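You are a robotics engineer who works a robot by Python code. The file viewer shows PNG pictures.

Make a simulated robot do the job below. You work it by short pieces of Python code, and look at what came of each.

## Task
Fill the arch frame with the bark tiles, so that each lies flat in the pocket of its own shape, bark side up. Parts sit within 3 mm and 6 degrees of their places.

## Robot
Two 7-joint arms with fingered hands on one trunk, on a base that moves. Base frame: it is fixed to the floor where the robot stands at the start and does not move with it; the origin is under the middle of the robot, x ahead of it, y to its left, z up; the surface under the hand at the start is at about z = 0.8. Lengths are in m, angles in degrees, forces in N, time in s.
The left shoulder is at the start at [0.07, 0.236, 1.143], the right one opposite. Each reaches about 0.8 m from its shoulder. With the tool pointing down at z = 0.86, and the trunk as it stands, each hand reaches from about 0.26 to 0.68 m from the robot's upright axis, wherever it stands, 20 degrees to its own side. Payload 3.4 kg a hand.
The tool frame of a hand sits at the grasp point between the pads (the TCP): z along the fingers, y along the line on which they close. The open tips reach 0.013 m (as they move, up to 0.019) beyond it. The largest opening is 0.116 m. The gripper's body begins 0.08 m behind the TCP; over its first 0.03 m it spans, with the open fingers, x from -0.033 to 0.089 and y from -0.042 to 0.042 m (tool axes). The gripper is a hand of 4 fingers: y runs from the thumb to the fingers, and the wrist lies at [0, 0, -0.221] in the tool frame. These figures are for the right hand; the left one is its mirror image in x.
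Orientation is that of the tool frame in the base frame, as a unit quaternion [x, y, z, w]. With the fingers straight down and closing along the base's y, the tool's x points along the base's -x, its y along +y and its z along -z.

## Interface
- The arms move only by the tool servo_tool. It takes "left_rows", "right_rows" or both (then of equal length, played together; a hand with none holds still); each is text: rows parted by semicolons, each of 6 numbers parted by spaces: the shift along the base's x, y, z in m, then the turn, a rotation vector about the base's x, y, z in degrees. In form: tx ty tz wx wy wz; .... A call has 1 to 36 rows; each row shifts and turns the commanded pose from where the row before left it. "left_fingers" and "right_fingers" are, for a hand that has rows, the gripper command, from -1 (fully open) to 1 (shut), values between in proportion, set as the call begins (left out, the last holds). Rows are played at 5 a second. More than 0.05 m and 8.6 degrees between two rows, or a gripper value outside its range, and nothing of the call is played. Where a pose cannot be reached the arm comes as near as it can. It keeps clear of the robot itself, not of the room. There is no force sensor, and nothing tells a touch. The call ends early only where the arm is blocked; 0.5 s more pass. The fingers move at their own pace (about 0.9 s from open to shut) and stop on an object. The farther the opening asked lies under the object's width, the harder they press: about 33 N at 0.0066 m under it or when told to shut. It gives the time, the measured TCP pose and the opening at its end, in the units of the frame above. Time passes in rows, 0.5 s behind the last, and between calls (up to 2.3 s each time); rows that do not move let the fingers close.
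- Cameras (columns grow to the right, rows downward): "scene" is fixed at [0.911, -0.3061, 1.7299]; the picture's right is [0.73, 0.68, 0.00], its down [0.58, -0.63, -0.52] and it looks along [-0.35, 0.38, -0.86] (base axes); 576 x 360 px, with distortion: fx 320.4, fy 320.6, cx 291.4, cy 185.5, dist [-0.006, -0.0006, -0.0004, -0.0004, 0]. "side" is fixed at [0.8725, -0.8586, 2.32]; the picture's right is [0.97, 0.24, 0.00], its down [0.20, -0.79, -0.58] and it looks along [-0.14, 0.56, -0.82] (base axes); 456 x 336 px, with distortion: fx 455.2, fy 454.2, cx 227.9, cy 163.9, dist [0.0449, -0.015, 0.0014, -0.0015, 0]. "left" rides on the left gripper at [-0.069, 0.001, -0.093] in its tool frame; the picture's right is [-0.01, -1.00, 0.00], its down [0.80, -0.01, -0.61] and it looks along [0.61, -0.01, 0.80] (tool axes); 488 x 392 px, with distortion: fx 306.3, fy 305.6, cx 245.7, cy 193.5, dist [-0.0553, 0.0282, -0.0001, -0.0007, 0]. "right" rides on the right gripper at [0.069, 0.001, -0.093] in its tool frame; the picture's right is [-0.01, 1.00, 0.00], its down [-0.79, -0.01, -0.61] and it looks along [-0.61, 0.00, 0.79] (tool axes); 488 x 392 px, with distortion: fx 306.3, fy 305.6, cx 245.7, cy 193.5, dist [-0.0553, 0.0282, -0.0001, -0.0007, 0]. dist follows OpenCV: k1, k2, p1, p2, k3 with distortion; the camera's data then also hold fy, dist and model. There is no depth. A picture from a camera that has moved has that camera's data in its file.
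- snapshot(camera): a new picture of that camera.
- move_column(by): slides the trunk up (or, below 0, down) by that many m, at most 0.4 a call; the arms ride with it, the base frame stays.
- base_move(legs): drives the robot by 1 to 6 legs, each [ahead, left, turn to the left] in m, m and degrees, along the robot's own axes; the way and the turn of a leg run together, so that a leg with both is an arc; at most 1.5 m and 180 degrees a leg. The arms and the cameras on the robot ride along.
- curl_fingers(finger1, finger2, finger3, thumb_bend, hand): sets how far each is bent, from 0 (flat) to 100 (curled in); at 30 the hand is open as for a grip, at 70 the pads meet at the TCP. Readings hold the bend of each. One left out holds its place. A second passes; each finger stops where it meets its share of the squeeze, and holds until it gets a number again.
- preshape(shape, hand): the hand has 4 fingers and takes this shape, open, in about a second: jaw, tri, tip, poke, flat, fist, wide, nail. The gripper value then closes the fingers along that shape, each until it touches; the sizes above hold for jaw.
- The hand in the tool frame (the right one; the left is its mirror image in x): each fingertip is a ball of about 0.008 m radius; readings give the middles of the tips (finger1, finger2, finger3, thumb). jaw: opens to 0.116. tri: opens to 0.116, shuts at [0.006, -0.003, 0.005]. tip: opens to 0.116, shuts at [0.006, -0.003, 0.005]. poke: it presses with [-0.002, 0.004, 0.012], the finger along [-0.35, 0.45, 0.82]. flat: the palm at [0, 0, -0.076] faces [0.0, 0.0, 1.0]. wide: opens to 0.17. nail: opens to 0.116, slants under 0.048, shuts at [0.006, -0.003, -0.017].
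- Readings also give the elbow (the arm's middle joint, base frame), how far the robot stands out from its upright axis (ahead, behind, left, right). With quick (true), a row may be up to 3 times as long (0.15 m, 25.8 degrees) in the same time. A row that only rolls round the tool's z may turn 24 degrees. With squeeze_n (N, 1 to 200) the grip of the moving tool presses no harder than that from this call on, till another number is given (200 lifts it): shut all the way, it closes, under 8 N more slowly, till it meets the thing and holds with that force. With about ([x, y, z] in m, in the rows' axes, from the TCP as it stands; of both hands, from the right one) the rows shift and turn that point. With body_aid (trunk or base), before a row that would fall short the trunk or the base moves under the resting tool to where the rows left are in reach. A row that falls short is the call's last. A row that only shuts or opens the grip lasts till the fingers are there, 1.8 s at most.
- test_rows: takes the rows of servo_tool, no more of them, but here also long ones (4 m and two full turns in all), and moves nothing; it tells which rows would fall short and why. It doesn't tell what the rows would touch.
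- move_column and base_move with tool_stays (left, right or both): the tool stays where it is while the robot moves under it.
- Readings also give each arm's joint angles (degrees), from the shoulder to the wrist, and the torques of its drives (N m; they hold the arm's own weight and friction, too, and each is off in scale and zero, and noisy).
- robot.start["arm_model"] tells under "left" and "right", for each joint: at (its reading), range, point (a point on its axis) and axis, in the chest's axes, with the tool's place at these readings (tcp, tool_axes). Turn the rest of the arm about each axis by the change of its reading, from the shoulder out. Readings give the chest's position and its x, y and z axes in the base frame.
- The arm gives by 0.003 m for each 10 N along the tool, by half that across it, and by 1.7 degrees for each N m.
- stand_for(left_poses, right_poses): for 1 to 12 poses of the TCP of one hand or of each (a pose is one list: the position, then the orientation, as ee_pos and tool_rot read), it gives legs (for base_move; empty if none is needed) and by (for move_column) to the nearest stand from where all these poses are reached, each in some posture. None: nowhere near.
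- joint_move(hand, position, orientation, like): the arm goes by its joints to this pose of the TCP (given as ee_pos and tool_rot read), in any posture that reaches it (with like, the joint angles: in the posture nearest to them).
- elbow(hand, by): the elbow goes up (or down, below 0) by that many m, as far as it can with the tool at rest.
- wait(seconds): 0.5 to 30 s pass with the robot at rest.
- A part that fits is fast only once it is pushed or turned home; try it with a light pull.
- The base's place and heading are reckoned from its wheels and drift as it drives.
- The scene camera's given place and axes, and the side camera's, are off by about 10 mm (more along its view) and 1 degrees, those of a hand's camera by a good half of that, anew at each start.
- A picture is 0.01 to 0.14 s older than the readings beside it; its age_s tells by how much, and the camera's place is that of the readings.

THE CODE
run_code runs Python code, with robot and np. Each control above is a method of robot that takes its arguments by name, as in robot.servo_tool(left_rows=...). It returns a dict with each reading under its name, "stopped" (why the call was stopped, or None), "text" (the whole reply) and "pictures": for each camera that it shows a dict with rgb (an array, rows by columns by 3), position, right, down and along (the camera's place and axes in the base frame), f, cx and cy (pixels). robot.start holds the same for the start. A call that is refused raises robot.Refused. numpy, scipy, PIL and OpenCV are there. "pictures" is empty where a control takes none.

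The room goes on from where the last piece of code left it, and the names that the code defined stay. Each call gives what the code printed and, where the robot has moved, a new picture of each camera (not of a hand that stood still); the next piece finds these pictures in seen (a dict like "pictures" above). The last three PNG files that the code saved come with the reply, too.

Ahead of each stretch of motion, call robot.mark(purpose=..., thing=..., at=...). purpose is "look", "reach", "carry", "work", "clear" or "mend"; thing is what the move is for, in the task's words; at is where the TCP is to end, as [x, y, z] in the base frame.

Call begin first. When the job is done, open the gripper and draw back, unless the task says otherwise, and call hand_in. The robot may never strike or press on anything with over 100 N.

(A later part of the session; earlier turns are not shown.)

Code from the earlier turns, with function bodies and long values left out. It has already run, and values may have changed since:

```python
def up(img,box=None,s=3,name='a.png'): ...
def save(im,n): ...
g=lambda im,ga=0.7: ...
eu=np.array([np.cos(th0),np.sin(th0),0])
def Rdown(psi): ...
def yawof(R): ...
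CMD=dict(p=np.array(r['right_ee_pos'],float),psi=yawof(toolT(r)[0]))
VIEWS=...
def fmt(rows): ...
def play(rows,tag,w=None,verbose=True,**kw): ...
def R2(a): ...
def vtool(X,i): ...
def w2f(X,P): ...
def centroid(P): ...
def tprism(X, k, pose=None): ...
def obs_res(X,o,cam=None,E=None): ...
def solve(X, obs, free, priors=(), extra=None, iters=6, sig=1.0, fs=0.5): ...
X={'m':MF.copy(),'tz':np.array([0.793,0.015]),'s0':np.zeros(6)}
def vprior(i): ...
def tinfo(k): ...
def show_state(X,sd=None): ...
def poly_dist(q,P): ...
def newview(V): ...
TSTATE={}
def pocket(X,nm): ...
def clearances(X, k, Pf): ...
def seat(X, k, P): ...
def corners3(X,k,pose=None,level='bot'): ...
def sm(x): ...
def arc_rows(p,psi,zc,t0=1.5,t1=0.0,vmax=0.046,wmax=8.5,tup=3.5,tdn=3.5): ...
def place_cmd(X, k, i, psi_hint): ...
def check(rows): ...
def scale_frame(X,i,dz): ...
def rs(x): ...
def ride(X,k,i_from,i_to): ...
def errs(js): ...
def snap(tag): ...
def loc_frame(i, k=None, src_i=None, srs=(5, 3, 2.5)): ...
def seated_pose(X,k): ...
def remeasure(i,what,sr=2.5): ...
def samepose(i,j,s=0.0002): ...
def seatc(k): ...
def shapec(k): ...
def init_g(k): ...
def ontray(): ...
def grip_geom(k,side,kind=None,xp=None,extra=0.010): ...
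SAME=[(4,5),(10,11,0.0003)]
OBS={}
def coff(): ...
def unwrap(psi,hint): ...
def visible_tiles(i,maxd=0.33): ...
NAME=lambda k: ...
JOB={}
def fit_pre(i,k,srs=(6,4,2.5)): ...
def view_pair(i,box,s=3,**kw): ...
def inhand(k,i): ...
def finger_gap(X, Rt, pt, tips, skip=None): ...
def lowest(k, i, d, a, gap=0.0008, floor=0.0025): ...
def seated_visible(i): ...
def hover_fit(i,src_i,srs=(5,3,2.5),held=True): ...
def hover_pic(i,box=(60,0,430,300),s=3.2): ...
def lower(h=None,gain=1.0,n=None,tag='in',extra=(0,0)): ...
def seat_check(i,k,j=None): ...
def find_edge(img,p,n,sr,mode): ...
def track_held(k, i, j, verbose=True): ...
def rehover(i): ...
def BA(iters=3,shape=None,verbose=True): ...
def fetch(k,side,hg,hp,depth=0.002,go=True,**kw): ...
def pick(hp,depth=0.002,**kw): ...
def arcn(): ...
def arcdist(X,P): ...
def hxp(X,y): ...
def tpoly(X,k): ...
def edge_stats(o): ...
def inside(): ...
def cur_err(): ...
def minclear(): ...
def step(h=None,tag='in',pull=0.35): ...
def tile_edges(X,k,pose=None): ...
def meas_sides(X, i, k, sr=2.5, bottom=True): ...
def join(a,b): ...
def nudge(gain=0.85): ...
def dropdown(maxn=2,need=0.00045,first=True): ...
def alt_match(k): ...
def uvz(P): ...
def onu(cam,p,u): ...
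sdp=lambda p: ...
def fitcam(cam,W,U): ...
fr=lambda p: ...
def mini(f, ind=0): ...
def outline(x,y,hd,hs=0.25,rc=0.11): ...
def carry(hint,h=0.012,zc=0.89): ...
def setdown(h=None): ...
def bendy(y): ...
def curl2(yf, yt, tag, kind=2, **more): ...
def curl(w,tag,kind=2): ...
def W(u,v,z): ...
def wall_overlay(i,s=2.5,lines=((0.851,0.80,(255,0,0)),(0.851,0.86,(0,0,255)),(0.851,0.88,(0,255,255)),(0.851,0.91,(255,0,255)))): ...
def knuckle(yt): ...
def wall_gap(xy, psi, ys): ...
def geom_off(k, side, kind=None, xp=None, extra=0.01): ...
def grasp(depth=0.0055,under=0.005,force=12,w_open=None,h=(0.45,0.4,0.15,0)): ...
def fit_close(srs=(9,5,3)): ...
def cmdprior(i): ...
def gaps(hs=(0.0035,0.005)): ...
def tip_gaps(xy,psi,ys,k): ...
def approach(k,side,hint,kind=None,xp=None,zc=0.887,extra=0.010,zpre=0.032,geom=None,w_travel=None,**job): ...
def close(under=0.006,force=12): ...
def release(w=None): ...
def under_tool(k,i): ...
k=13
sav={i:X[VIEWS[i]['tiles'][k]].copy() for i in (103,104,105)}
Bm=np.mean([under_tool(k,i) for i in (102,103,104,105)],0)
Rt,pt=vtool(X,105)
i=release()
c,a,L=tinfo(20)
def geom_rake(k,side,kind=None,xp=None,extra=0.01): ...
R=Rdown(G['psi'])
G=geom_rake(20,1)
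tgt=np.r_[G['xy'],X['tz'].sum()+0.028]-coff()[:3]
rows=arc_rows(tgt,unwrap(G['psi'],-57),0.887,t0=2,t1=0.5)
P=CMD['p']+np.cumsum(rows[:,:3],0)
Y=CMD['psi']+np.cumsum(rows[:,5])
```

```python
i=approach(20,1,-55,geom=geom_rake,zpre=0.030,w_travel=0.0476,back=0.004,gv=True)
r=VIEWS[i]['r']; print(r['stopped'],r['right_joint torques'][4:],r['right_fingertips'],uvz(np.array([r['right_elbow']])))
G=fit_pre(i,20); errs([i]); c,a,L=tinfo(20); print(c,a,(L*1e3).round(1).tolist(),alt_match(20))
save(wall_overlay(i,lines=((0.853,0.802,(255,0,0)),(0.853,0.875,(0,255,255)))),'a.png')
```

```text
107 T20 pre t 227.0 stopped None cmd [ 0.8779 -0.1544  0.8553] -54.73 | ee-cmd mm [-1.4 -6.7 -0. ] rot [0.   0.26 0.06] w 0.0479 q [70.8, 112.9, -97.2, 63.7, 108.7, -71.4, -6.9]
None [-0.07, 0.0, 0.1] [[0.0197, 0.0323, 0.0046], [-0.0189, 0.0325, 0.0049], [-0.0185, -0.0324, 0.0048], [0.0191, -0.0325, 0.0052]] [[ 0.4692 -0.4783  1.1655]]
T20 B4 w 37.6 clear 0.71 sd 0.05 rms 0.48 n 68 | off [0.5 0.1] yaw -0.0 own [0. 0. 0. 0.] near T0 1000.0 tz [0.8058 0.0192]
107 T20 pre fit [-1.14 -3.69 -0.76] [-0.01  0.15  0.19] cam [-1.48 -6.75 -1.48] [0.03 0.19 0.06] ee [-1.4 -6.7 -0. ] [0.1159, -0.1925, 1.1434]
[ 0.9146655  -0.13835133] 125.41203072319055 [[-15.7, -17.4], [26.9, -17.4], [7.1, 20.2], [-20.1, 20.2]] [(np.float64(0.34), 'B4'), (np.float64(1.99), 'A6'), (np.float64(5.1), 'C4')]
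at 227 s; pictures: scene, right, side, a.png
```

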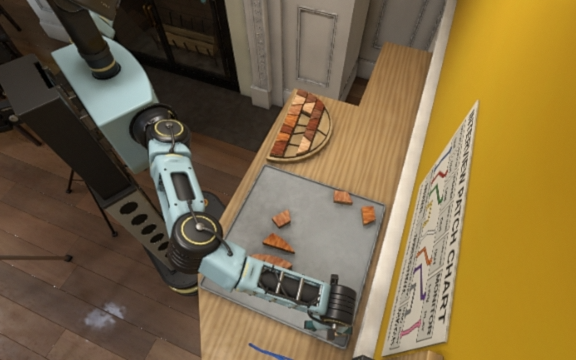

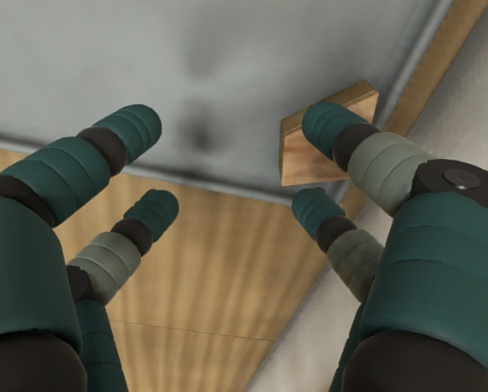

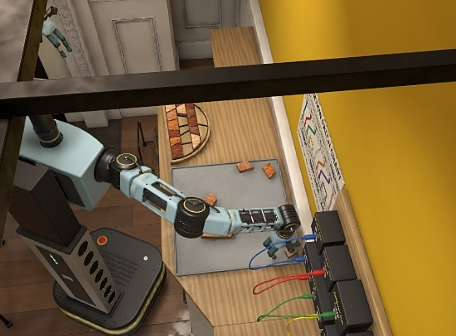

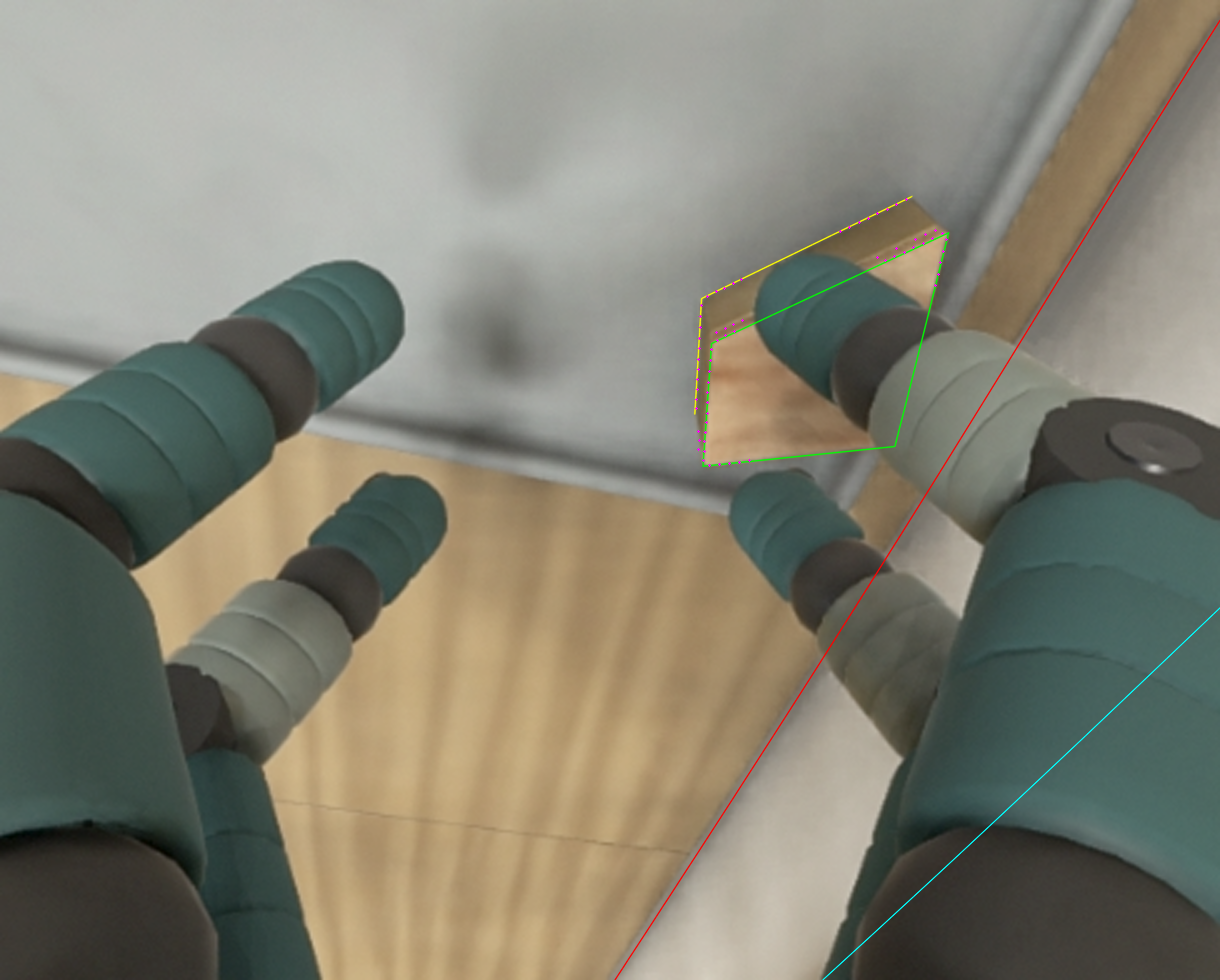

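```python
JOB['back']=0.0; G=geom_rake(20,1); Rt,pt=vtool(X,i)
d=np.r_[G['xy'],X['tz'].sum()-0.001+0.004]-pt; a=(G['psi']-yawof(Rt)+180)%360-180; print(d,a)
h=np.array([0.2,0.45,0.35,0,0]); s=np.array([0.08,0.2,0.28,0.28,0.16])
i1=newview(play(np.c_[h*d[0],h*d[1],s*d[2],np.zeros((5,2)),h*a],'T20 behind',w=0.116)); r=VIEWS[i1]['r']
for sr in (5,3):
    remeasure(i1,[20],sr); solve(X,[OBS[(i1,20)]],{'v%d'%i1:None},[vprior(i1)],[cmdprior(i1)])
remeasure(i1,[20],2.5); BA(2,verbose=False); Rt,pt=vtool(X,i1); G=geom_rake(20,1)
print(r['right_joint torques'][4:],r['right_fingertips'],'off',((G['xy']-pt[:2])*1e3).round(1),'z %.1f'%((pt[2]-0.004-X['tz'].sum())*1e3),((np.c_[tpoly(X,20),np.full(4,X['tz'].sum())]-pt)@Rt*1e3).round(1).tolist())
save(wall_overlay(i1,lines=((0.853,0.802,(255,0,0)),)),'a.png')
```

```text
[ 0.00380966  0.00238395 -0.02660643] -0.04908388544089348
108 T20 behind t 228.4 stopped None cmd [ 0.8818 -0.152   0.8287] -54.78 | ee-cmd mm [-1.9 -7.  -0.9] rot [0.   0.26 0.11] w 0.1159 q [71.9, 109.4, -103.0, 60.0, 111.7, -67.7, -8.6]
[-0.01, 0.06, 0.08] [[0.0183, 0.0662, 0.0046], [-0.0195, 0.0659, 0.0049], [-0.0183, -0.0653, 0.0053], [0.0181, -0.0655, 0.005]] off [ 0.  -0.5] z -0.8 [[-21.7, 54.9, 3.1], [20.9, 55.0, 3.2], [1.1, 17.3, 3.2], [-26.2, 17.4, 3.1]]
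at 228 s; pictures: scene, right, side, a.png
```

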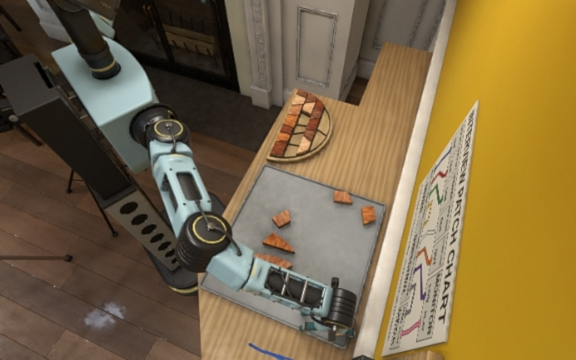

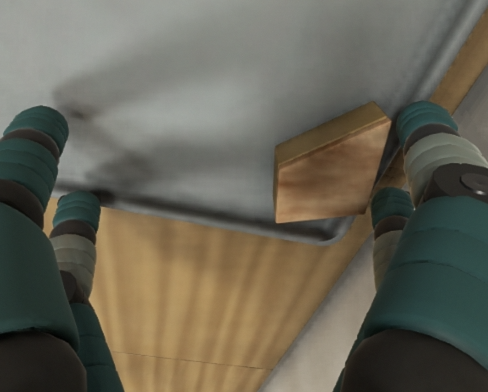

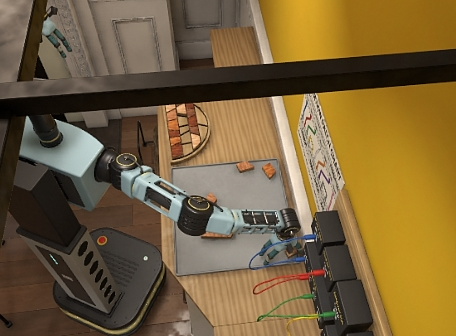

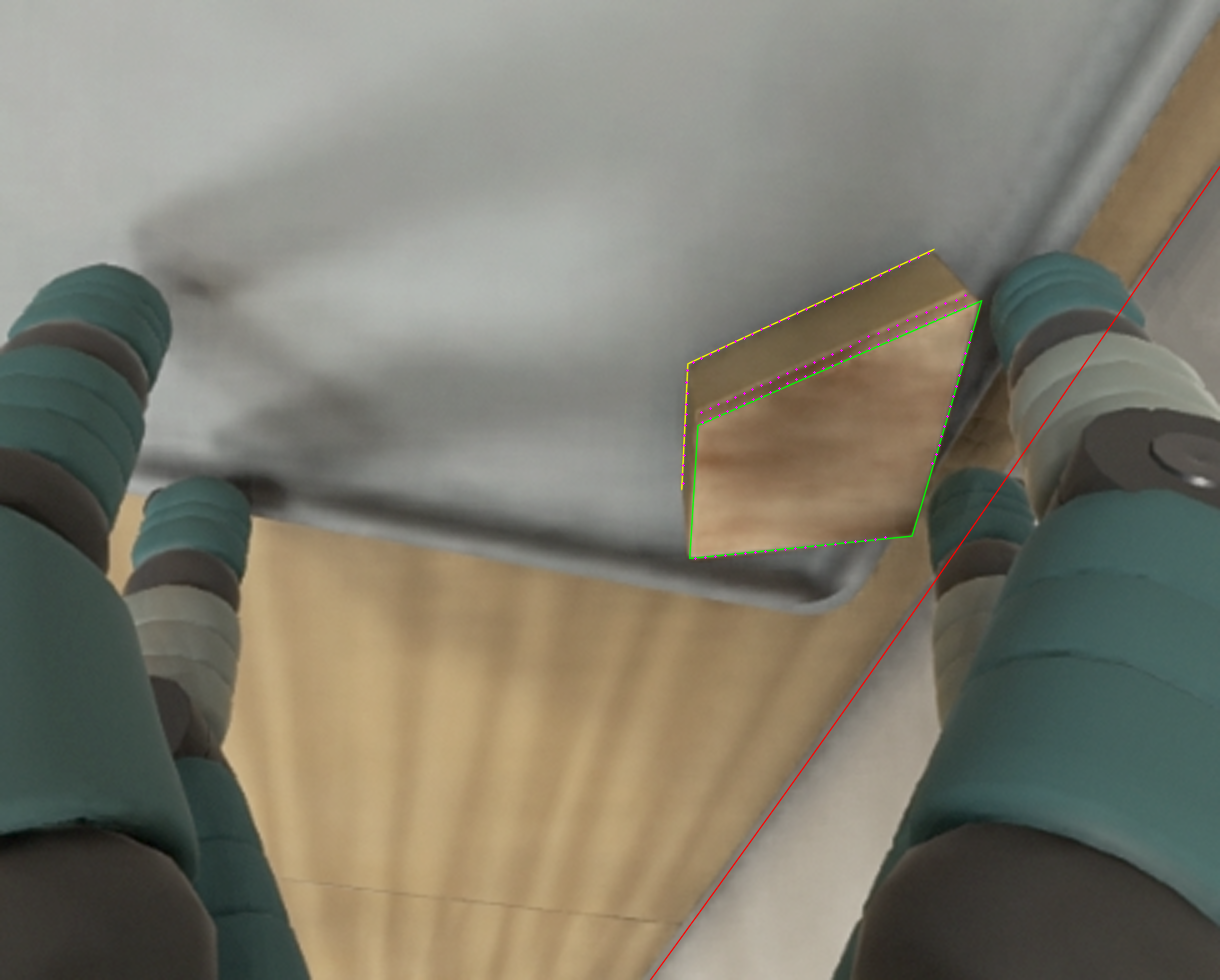

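```python
xh,yh=Rt[:,0]*[1,1,0],Rt[:,1]*[1,1,0]
seq=[-eu*0.004,-eu*0.007,-eu*0.004,yh*0.0045-xh*0.003,yh*0.001-xh*0.013,-xh*0.009+np.array([0,0,0.0005])]
rows=check(np.c_[np.array(seq),np.zeros((6,3))])
robot.mark(purpose='reach',thing=NAME(20),at=(pt+np.sum(seq,0)).round(3).tolist())
i2=newview(play(rows,'T20 drawn out',w=0.049)); r=VIEWS[i2]['r']; print(r['right_joint torques'][4:],r['right_fingertips'])
nm='p20_%d'%i2; X[nm]=np.r_[(-eu*0.015-yh*0.0305)[:2],0,0,0,0]; VIEWS[i2]['tiles'][20]=nm
solve(X,[],{'v%d'%i2:None},[vprior(i2)],[cmdprior(i2)])
for sr in (12,8,5,3,2.5):
    remeasure(i2,[20],sr); solve(X,[OBS[(i2,20)]],{nm:[0,1,5]})
BA(2,verbose=False); remeasure(i2,[20],2.5); BA(2,verbose=False)
Rt2,pt2=vtool(X,i2); cw=np.r_[centroid(tprism(X,20,nm)[0][:,:2]),X['tz'].sum()]
print(X[nm].round(4),inhand(20,i2),'centroid',((cw-pt2)@Rt2*1e3).round(1),'rms %.2f'%obs_res(X,OBS[(i2,20)]).std(),alt_match(20))
save(wall_overlay(i2,lines=((0.853,0.802,(255,0,0)),)),'a.png')
```

```text
109 T20 drawn out t 230.2 stopped None cmd [ 0.8867 -0.1745  0.8292] -54.78 | ee-cmd mm [-1.1 -7.   0.1] rot [0.   0.26 0.27] w 0.0475 q [72.6, 110.2, -105.0, 57.3, 113.6, -67.8, -12.6]
[-0.11, 0.13, 0.11] [[0.0193, 0.0309, 0.0037], [-0.0199, 0.0313, 0.0038], [-0.0193, -0.0308, 0.004], [0.0196, -0.0314, 0.0043]]
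[-0.0341 -0.0246  0.      0.      0.      0.0087] mid [14.83  2.85  3.78] tilt x -0.20 y 0.10 yaw -0.52 centroid [15.3  4.2  3.8] rms 0.24 [(np.float64(0.37), 'B4'), (np.float64(1.99), 'A6'), (np.float64(5.09), 'C4')]
at 230 s; pictures: scene, right, side, a.png
```

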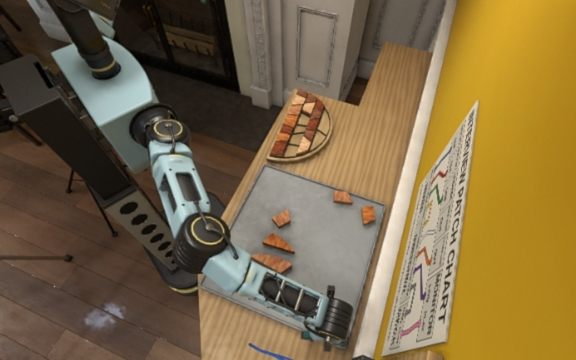

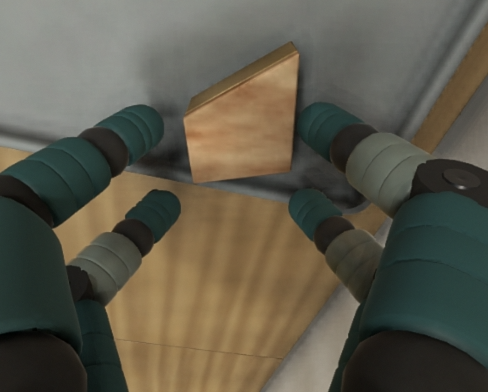

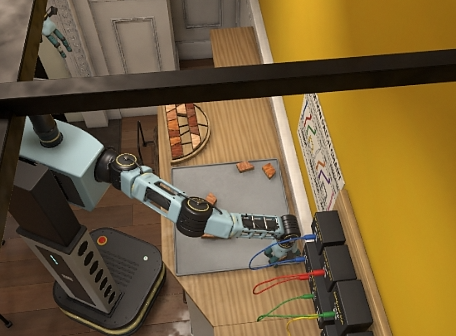

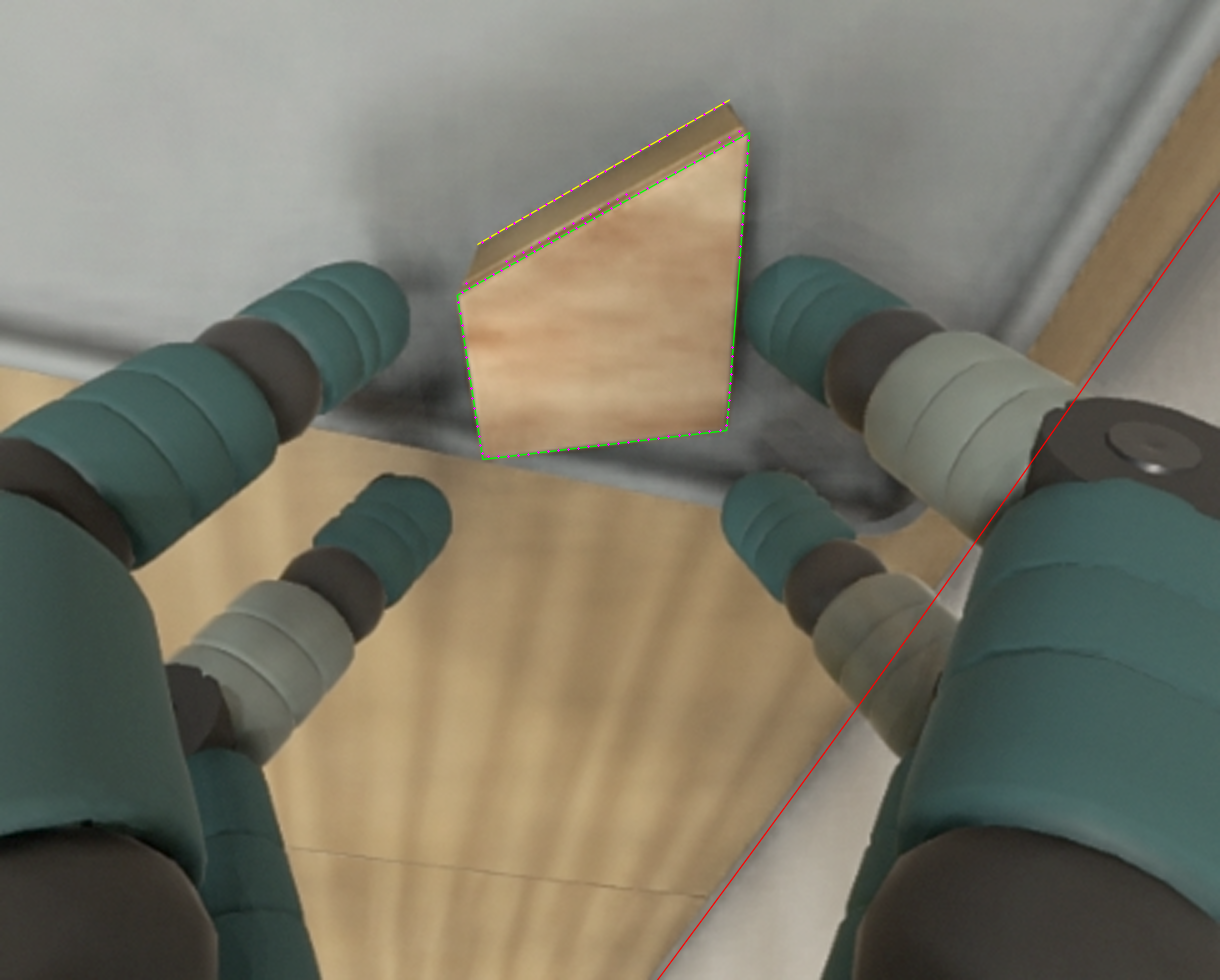

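```python
xh,yh=Rt2[:,0]*[1,1,0],Rt2[:,1]*[1,1,0]; dv=-xh*0.0037+yh*0.0028
i3=newview(play(np.array([[*dv[:2],-0.0001,0,0,0]]),'T20 down')); nm3='p20_%d'%i3; X[nm3]=X[nm].copy(); VIEWS[i3]['tiles'][20]=nm
for sr in (6,4,2.5):
    remeasure(i3,[20],sr); solve(X,[OBS[(i3,20)]],{'v%d'%i3:None},[vprior(i3)],[cmdprior(i3)])
del X[nm3]
Rt3,pt3=vtool(X,i3); print(inhand(20,i3),'centroid',((cw-pt3)@Rt3*1e3).round(1),'rms %.2f'%obs_res(X,OBS[(i3,20)]).std())
w20=geom_rake(20,1)['w']
i4=newview(play(np.zeros((1,6)),'T20 close',w=w20-0.006,squeeze_n=12)); nm4='p20_%d'%i4; X[nm4]=X[nm].copy(); VIEWS[i4]['tiles'][20]=nm4
SAME.append((i3,i4)); JOB.update(down=i3,close=i4,w=w20); X['v%d'%i4]=X['v%d'%i3].copy(); solve(X,[],{'v%d'%i4:None},[],[samepose(i3,i4)])
_vt=visible_tiles
def visible_tiles(i,maxd=0.33): return sorted(set(_vt(i,maxd))|({JOB['k']} if JOB.get('k') and JOB['k'] not in TSTATE else set()))
fit_close((6,4,3)); save(hover_pic(i4,(110,0,370,270),3),'a.png')
```

```text
110 T20 down t 231.0 stopped None cmd [ 0.8912 -0.1759  0.8291] -54.78 | ee-cmd mm [-1.9 -6.6 -1.1] rot [0.   0.26 0.11] w 0.0493 q [73.0, 109.1, -105.6, 54.9, 114.3, -68.3, -13.9]
mid [18.42 -0.19  3.67] tilt x -0.13 y 0.15 yaw -0.51 centroid [18.9  1.2  3.7] rms 0.19
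111 T20 close t 232.5 stopped None cmd [ 0.8912 -0.1759  0.8291] -54.78 | ee-cmd mm [-1.7 -6.7 -1.1] rot [0.   0.26 0.11] w 0.0293 q [73.0, 109.1, -105.6, 55.0, 114.3, -68.2, -13.9]
shift mm [-33.29 -23.85] deg 0.72 rms 0.17 clear 0.67 sd 0.05 mid [18.62  1.01  3.67] tilt x -0.38 y -0.18 yaw -0.76 tips [[0.0191, 0.0249, 0.0048], [-0.019, 0.0109, 0.0012], [-0.0189, -0.0102, 0.0014], [0.0189, -0.0242, 0.0032]]
at 232 s; pictures: scene, right, side, a.png
```

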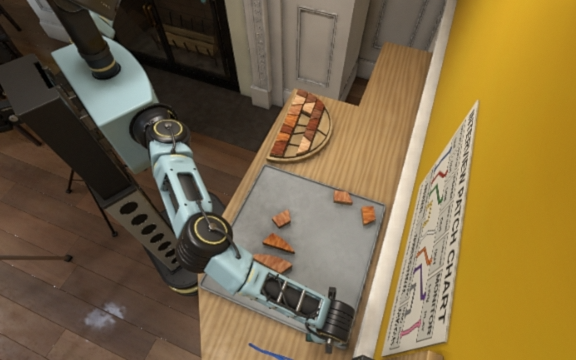

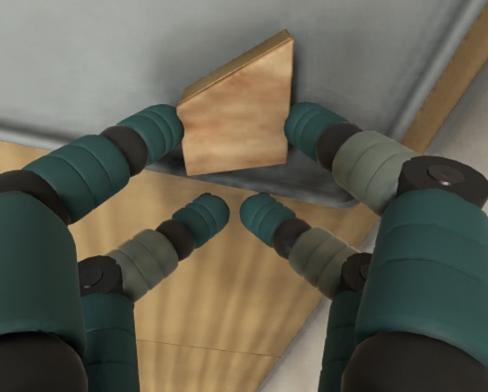

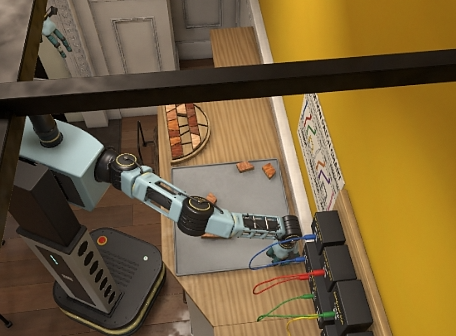

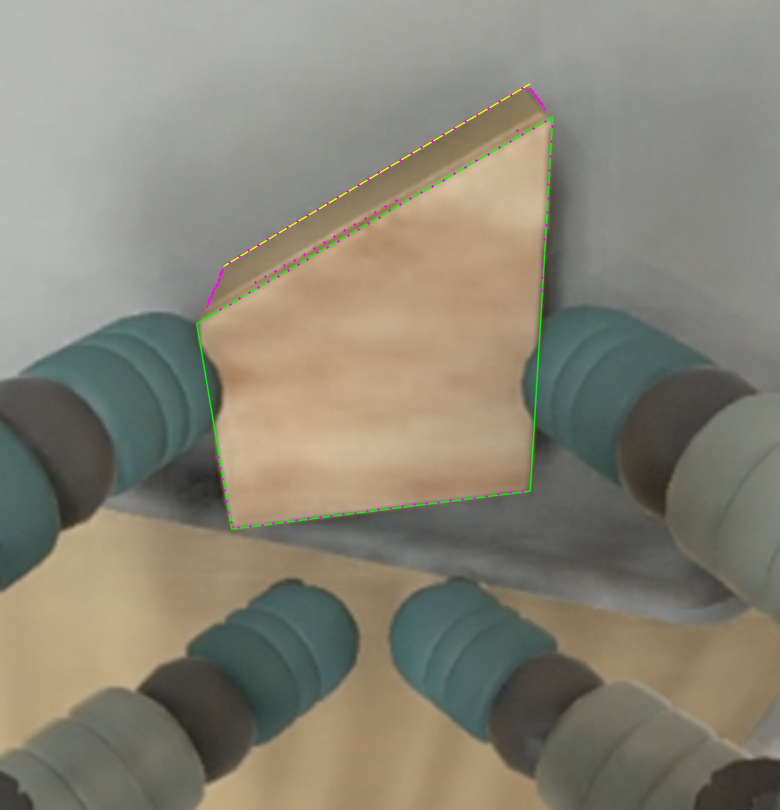

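```python
i=carry(114.5); print(VIEWS[i]['r']['right_fingertips']); save(hover_pic(i,(60,0,430,270),3),'a.png')
```

```text
112 T20 hover t 239.2 stopped None cmd [0.3775 0.3189 0.8621] 113.64 | ee-cmd mm [-1.9 -6.7 -1.2] rot [-0.03  0.16 -0.22] w 0.0305 q [74.2, 35.9, -77.7, 81.9, 76.9, -90.8, -77.6]
  free tilt 0.6 deg, score 105 against 102
  frame n 497 med 0.14 sd [0.04 0.03 0.06] | held was mid [18.62  1.01  3.67] tilt x -0.38 y -0.18 yaw -0.76 now mid [18.52  0.85  4.13] tilt x -0.46 y 0.06 yaw -0.45 med 0.18
  to go [  0.57   0.09 -14.13] deg 0.43 lowest 10.5 clear now [[0.1, -0.3], [1.3, 1.1], [1.4, 1.2], [0.5, 0.4]] min -0.30
112 T20 hover fit [-1.84 -4.07 -0.88] [-0.06  0.17 -0.12] cam [-1.86 -5.78 -0.5 ] [-0.04  0.19 -0.18] ee [-1.9 -6.7 -1.2] [0.1156, -0.1904, 1.1438]
[[0.0193, 0.0262, 0.0055], [-0.0188, 0.0173, 0.0027], [-0.0199, -0.0168, 0.0027], [0.0196, -0.0234, 0.0053]]
at 239 s; pictures: scene, right, side, a.png
```

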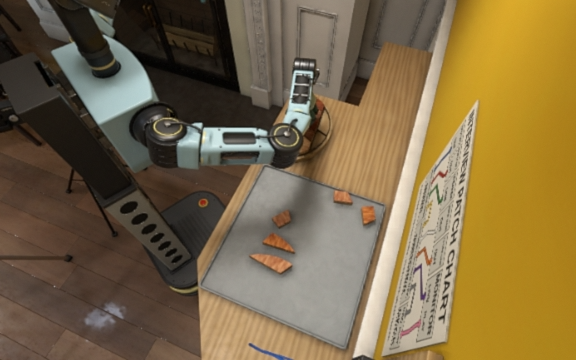

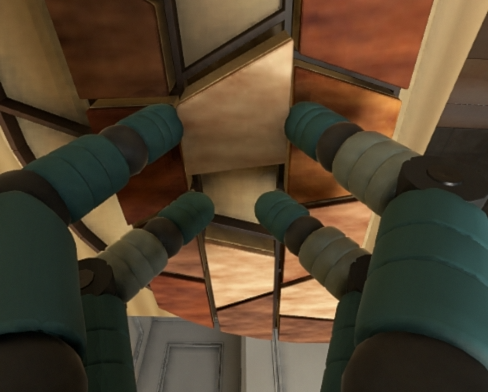

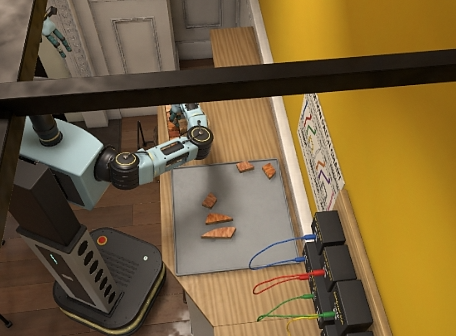

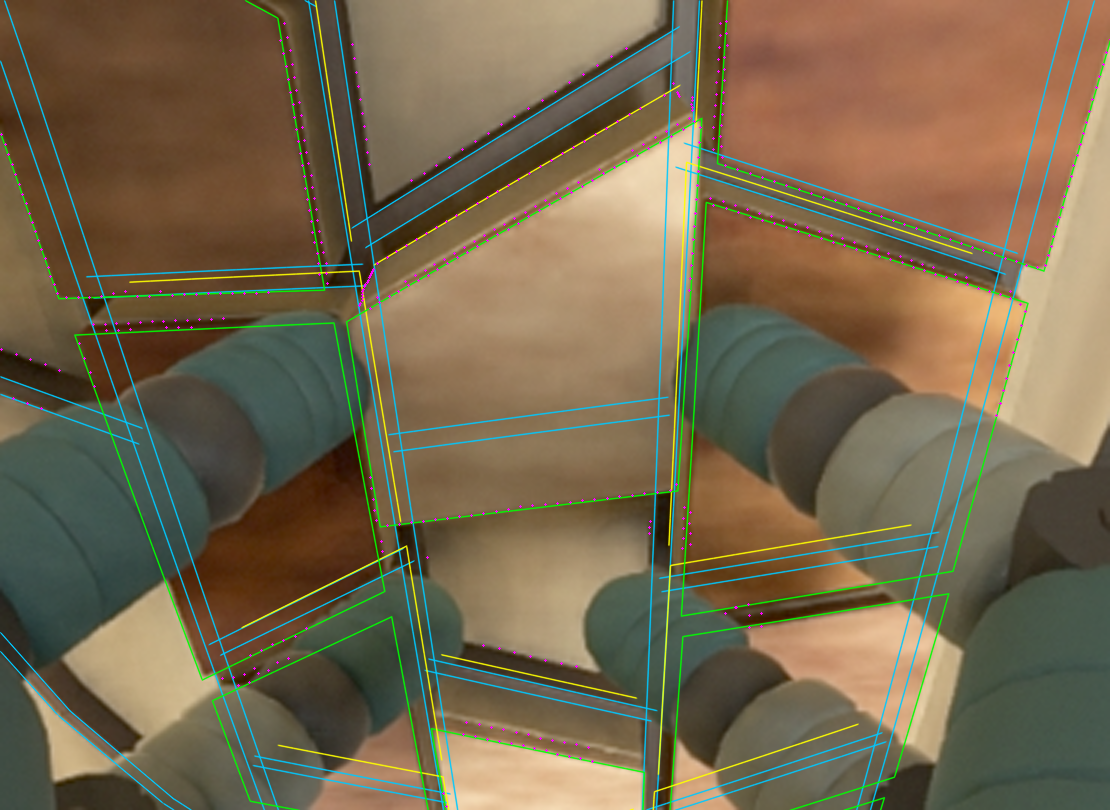

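```python
dropdown(maxn=1,need=0.00030)
```

```text
113 T20 low t 240.3 stopped None cmd [0.3779 0.3189 0.8585] 114.07 | ee-cmd mm [-2.  -7.9 -0. ] rot [-0.1   0.06 -0.15] w 0.0313 q [73.9, 36.0, -77.8, 81.9, 76.8, -90.5, -78.2]
  free tilt 0.0 deg, score 112 against 108
  frame n 532 med 0.14 sd [0.04 0.03 0.05] | held was mid [18.62  1.01  3.67] tilt x -0.38 y -0.18 yaw -0.76 now mid [18.51  0.57  4.35] tilt x -0.35 y 0.46 yaw -0.55 med 0.17
  to go [ -0.02   0.94 -10.73] deg -0.15 lowest 10.5 clear now [[0.3, 0.3], [-0.0, 0.1], [1.0, 1.0], [1.4, 1.6]] min -0.04
113 T20 low fit [-1.76 -4.92 -0.44] [-0.13  0.14 -0.06] cam [-2.51 -7.69  0.52] [-0.08  0.04 -0.05] ee [-2.  -7.9 -0. ] [0.1155, -0.1905, 1.1438]
114 T20 fine t 241.1 stopped None cmd [0.3779 0.3197 0.8583] 114.07 | ee-cmd mm [-2.6 -6.8  1.9] rot [-0.1   0.06 -0.15] w 0.0308 q [74.0, 35.7, -77.8, 81.6, 76.8, -90.6, -78.3]
  free tilt 0.3 deg, score 104 against 102
  frame n 486 med 0.14 sd [0.04 0.03 0.05] | held was mid [18.62  1.01  3.67] tilt x -0.38 y -0.18 yaw -0.76 now mid [18.44  0.6   3.97] tilt x -0.50 y -0.04 yaw -0.43 med 0.19
  to go [  0.14  -0.45 -11.5 ] deg -0.02 lowest 10.8 clear now [[0.8, 0.7], [1.0, 1.1], [0.6, 0.6], [0.2, 0.3]] min 0.15
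114 T20 fine fit [-2.01 -4.5   0.18] [-0.13  0.15 -0.07] cam [-1.29 -6.62 -0.61] [-0.17  0.13 -0.11] ee [-2.6 -6.8  1.9] [0.1156, -0.1904, 1.1438]
at 241 s; pictures: scene, side, a.png
```

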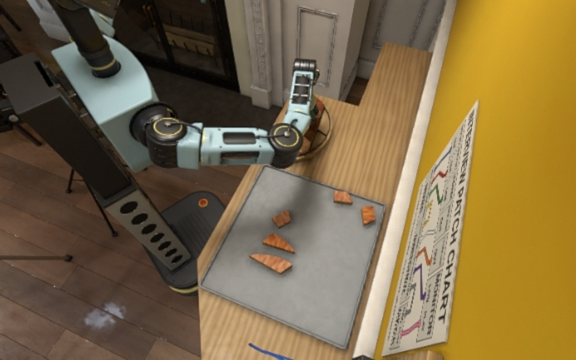

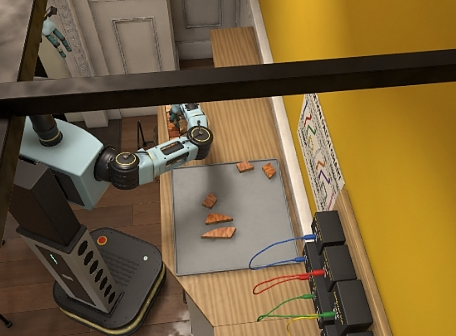

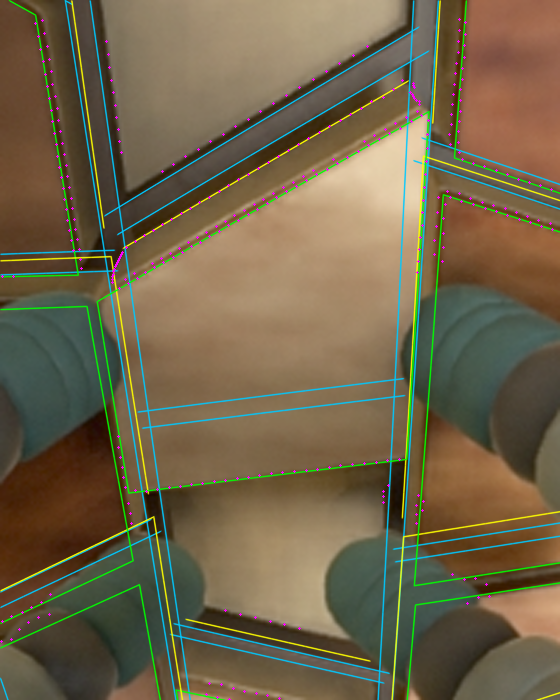

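```python
def refine(n=2,views=None):
    k=JOB['k']; j0=JOB['last']; out=[]
    for _ in range(n):
        j=snap('T%d still'%k); VIEWS[j]['tiles']=dict(TSTATE)
        import io,contextlib
        with contextlib.redirect_stdout(io.StringIO()): hover_fit(j,j0,srs=(3,2.5))
        out.append(j)
    vs=[j0]+out; W_=np.mean([corners3(X,k,VIEWS[j]['tiles'][k]) for j in vs],0)
    for j in vs: print(j,(under_tool(k,j).mean(0)*1e3).round(2),(clearances(X,k,w2f(X,corners3(X,k,VIEWS[j]['tiles'][k])))*1e3).round(2).tolist())
    cl=clearances(X,k,w2f(X,W_)); print('mean',(cl*1e3).round(2).tolist()); return cl
for j in (111,112,113,114): print(j,(under_tool(20,j).mean(0)*1e3).round(2))
cl=refine(3)
```

```text
111 [18.49  0.95 22.86]
112 [18.37  0.87 23.32]
113 [18.39  0.72 23.54]
114 [18.27  0.59 23.16]
114 [18.27  0.59 23.16] [[0.78, 0.68], [1.03, 1.1], [0.6, 0.56], [0.15, 0.3]]
115 [18.27  0.58 23.17] [[0.78, 0.68], [1.03, 1.1], [0.6, 0.56], [0.15, 0.3]]
116 [18.26  0.58 23.16] [[0.79, 0.69], [1.04, 1.11], [0.6, 0.56], [0.14, 0.29]]
117 [18.28  0.59 23.15] [[0.77, 0.67], [1.03, 1.11], [0.61, 0.58], [0.15, 0.3]]
mean [[0.78, 0.68], [1.03, 1.11], [0.6, 0.57], [0.15, 0.3]]
at 241 s; pictures: none, as the robot has not moved
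```

```python
i=release(); save(hover_pic(i,(60,0,430,270),3),'a.png')
```

```text
118 T20 open t 242.3 stopped None cmd [0.3779 0.3197 0.8583] 114.07 | ee-cmd mm [-1.6 -7.   0.6] rot [-0.1   0.06 -0.15] w 0.0465 q [73.9, 35.7, -77.8, 81.4, 76.7, -90.5, -78.4]
  seated? corner heights [-0.6 -0.7 -0.8 -0.8] sd z 0.30 shift [0.3 0.3] med 0.08 n [29 31 16 23  0  0  0  0  0 11] clear [[0.9, 1.3], [0.3, 0.9], [0.2, 0.5], [0.2, 0.8]]
  moved on release [  0.39  -0.16 -12.23]
  as flat: med 0.30 clear [[0.9, 1.4], [0.0, 0.6], [0.2, 0.5], [0.5, 1.1]]
at 242 s; pictures: scene, right, side, a.png
```

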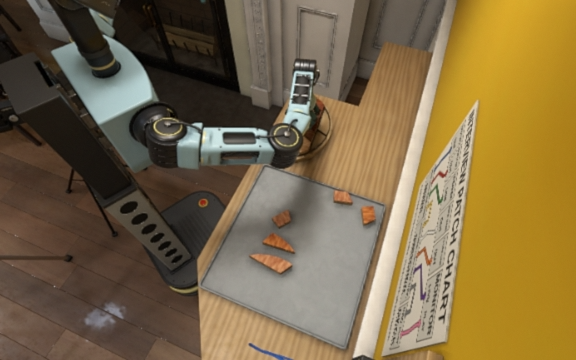

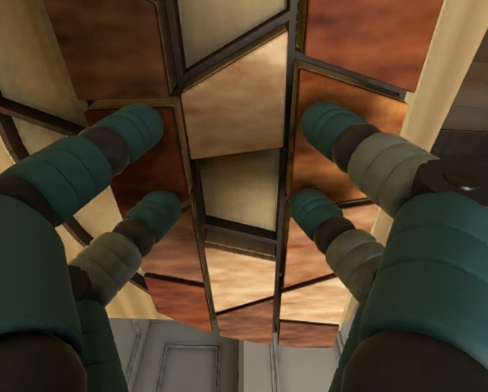

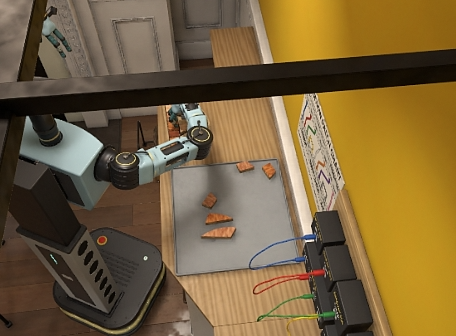

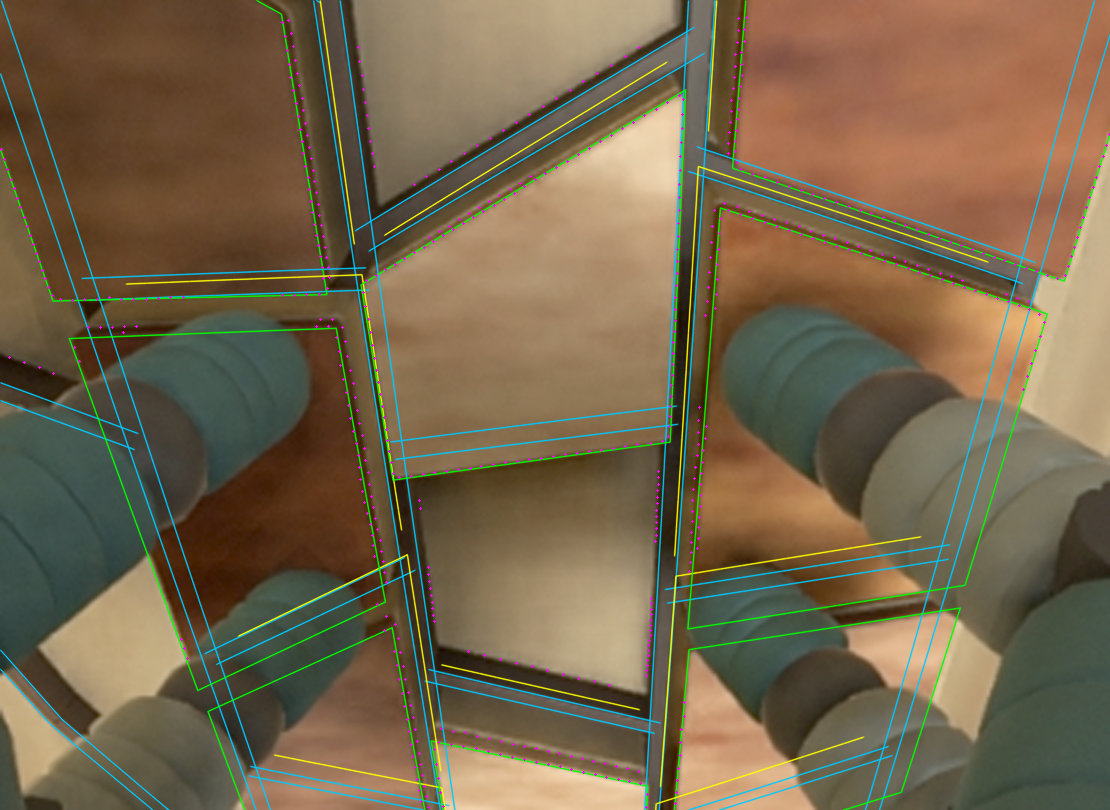

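```python
def approach(k,side,hint,kind=None,xp=None,zc=0.887,extra=0.010,zpre=0.032,geom=None,w_travel=None,**job):
    JOB.clear(); JOB.update(job); G=(geom or grip_geom)(k,side,kind,xp,extra); JOB.update(k=k,side=side,kind=G['kind'],xp=xp,extra=extra,geom=geom or grip_geom)
    psi=unwrap(G['psi'],hint); tgt=np.r_[G['xy'],X['tz'].sum()+zpre]-coff()[:3]
    rows=check(arc_rows(tgt,psi,zc,t0=2,t1=0.5))
    robot.mark(purpose='reach',thing=NAME(k),at=[round(float(v),3) for v in (*G['xy'],X['tz'].sum())])
    i=newview(play(rows,'T%d pre'%k,w=None if w_travel=='keep' else (w_travel or G['w']+extra))); JOB['pre']=i
    return i
FOFF=np.array([-0.0015,-0.0042,-0.0004])
G=grip_geom(7,1); print({k:G[k] for k in ('kind','psi','w','own','near')})
fetch(7,1,73,114.5,depth=0.0002,w_travel='keep'); print(alt_match(7))
```

```text
{'kind': 4, 'psi': np.float64(73.1015060293711), 'w': np.float64(0.03729964286111998), 'own': array([-0.00260843, -0.00239175, -0.00244386, -0.00259428]), 'near': (11, np.float64(0.01516490751819485))}
119 T7 pre t 246.1 stopped None cmd [ 0.5818 -0.0106  0.8573] 73.1 | ee-cmd mm [ 0.  -7.  -0.6] rot [-0.16  0.02  0.07] w 0.0469 q [66.5, 120.5, -87.8, 136.0, 85.1, -69.0, -65.3]
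T7 B3 w 37.6 clear 0.71 sd 0.08 rms 0.19 n 133 | off [0.1 0.9] yaw -0.3 own [-2.6 -2.4 -2.5 -2.5] near T11 14.9 tz [0.8058 0.0192]
120 T7 down t 247.3 stopped None cmd [ 0.5819 -0.0097  0.8288] 72.78 | ee-cmd mm [-2.1 -7.1 -0.8] rot [-0.39  0.14 -0.09] w 0.0469 q [64.1, 117.3, -91.5, 134.0, 81.1, -64.3, -63.0]
  torques [-0.16, 0.06, 0.1] off [-0.2 -0.2] z -0.0
121 T7 close t 248.3 stopped None cmd [ 0.5819 -0.0097  0.8288] 72.78 | ee-cmd mm [-2.3 -6.8 -1.1] rot [-0.39  0.14 -0.09] w 0.0352 q [64.1, 117.3, -91.6, 134.0, 81.0, -64.3, -62.9]
shift mm [-0.63  0.35] deg -0.43 rms 0.33 clear 0.71 sd 0.08 mid [-2.03  0.41  3.43] tilt x -0.45 y -0.31 yaw 0.40 tips [[0.0193, 0.0248, 0.0042], [-0.0193, 0.0243, 0.004], [-0.0186, -0.024, 0.0031], [0.019, -0.0241, 0.0044]]
122 T7 hover t 252.6 stopped None cmd [0.3658 0.3434 0.8621] 114.86 | ee-cmd mm [-0.8 -6.5 -0.1] rot [-0.25  0.03 -0.21] w 0.0352 q [76.2, 29.9, -78.1, 73.3, 77.2, -91.1, -81.4]
  free tilt 0.2 deg, score 70 against 69
  frame n 467 med 0.18 sd [0.04 0.04 0.06] | held was mid [-2.03  0.41  3.43] tilt x -0.45 y -0.31 yaw 0.40 now mid [-2.18  0.35  3.4 ] tilt x -0.41 y -0.06 yaw 0.33 med 0.27
  to go [  0.23  -0.28 -15.45] deg 0.01 lowest 11.3 clear now [[0.7, 0.6], [0.9, 1.1], [0.8, 0.9], [0.5, 0.3]] min 0.30
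122 T7 hover fit [-1.62 -4.05 -0.22] [-0.2   0.1  -0.08] cam [-1.06 -6.65 -0.94] [-0.12  0.07 -0.13] ee [-0.8 -6.5 -0.1] [0.1147, -0.1902, 1.1408]
[(np.float64(0.32), 'B3'), (np.float64(2.06), 'A4'), (np.float64(4.92), 'B2')]
at 253 s; pictures: scene, right, side, a.png
```

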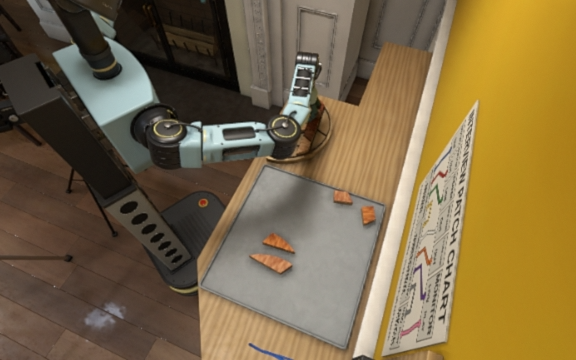

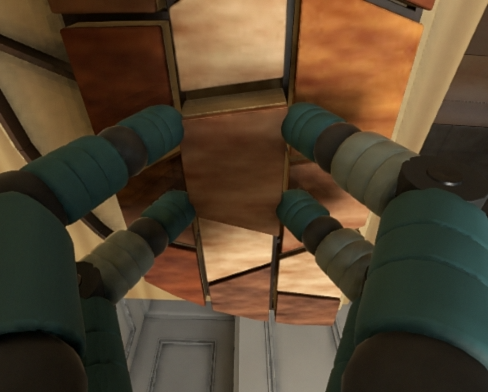

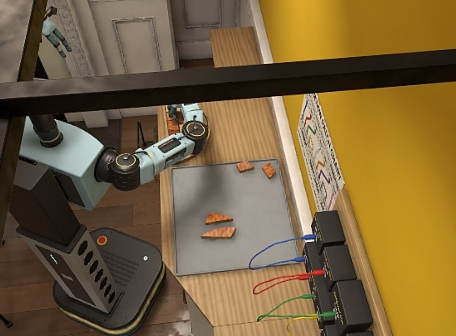

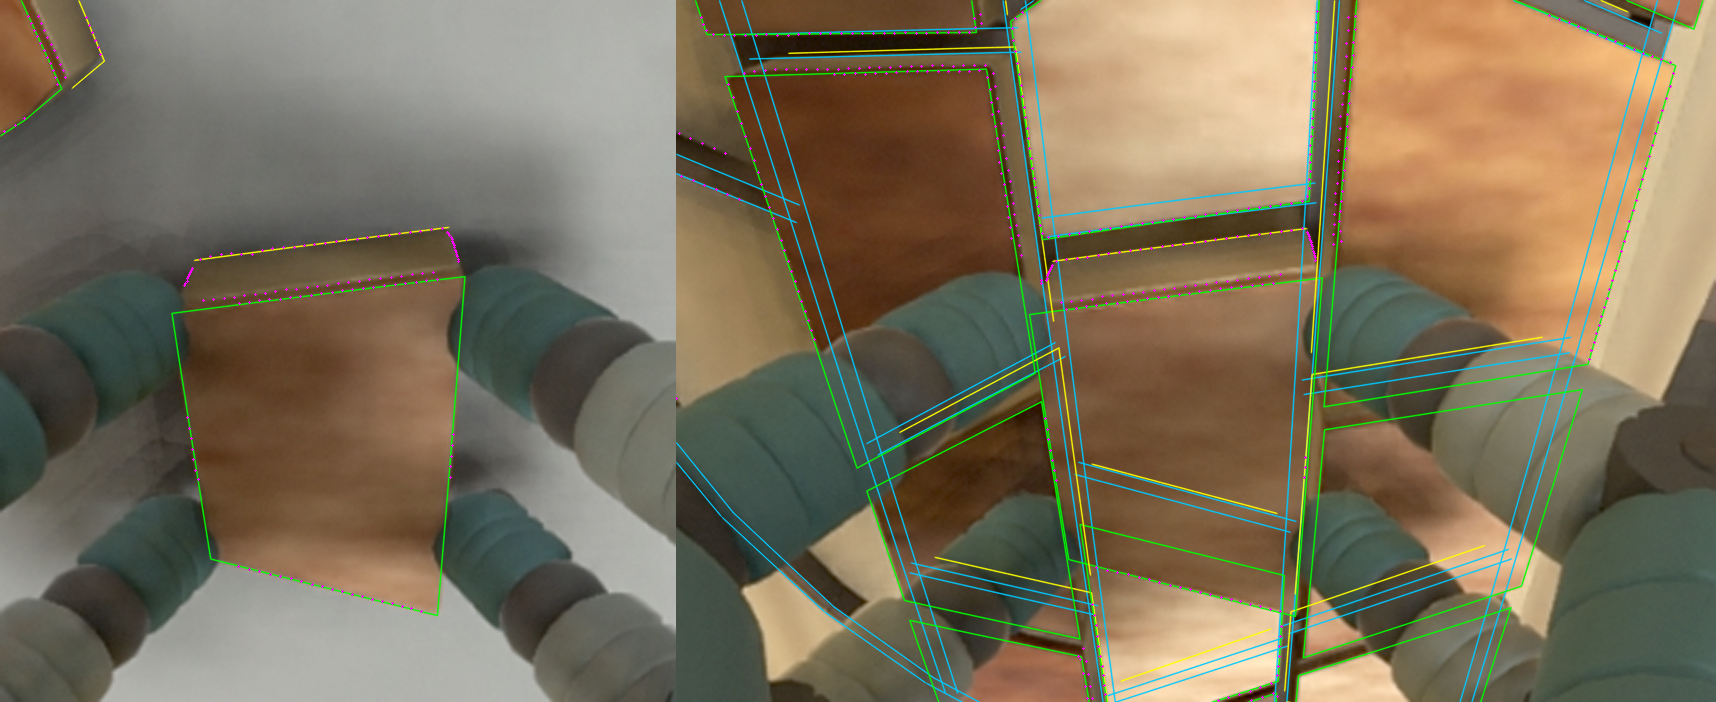

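```python
dropdown(maxn=1,need=0.00025)
```

```text
123 T7 low t 253.5 stopped None cmd [0.366  0.3432 0.8579] 114.87 | ee-cmd mm [-0.9 -6.4  1.2] rot [-0.25  0.03 -0.22] w 0.0352 q [75.8, 30.0, -78.2, 73.3, 77.0, -90.7, -81.4]
  free tilt 0.1 deg, score 66 against 66
  frame n 477 med 0.19 sd [0.03 0.03 0.05] | held was mid [-2.03  0.41  3.43] tilt x -0.45 y -0.31 yaw 0.40 now mid [-2.18  0.37  3.37] tilt x -0.40 y -0.23 yaw 0.45 med 0.29
  to go [  0.1    0.51 -11.62] deg 0.14 lowest 11.5 clear now [[0.6, 0.3], [0.3, 0.4], [1.0, 1.1], [1.3, 1.0]] min 0.26
123 T7 low fit [-1.72 -4.61  0.11] [-0.22  0.08 -0.1 ] cam [-0.95 -7.04  0.39] [-0.27  0.04 -0.19] ee [-0.9 -6.4  1.2] [0.1147, -0.1902, 1.1408]
124 T7 open t 254.6 stopped None cmd [0.366  0.3432 0.8579] 114.87 | ee-cmd mm [-0.9 -6.1  1.1] rot [-0.25  0.03 -0.22] w 0.0479 q [75.8, 29.9, -78.2, 73.2, 77.0, -90.7, -81.5]
  seated? corner heights [-0.3 -0.5 -0.4 -0.2] sd z 0.22 shift [-0.5  0.3] med 0.17 n [31 25 22 20  0  0  0  0  0 25] clear [[0.7, 0.2], [1.3, 1.2], [1.1, 1.0], [0.5, 0.0]]
  moved on release [ -0.39   0.84 -11.96]
  as flat: med 0.20 clear [[0.7, 0.1], [1.0, 1.0], [1.2, 1.1], [0.7, 0.3]]
at 255 s; pictures: scene, right, side, a.png
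```

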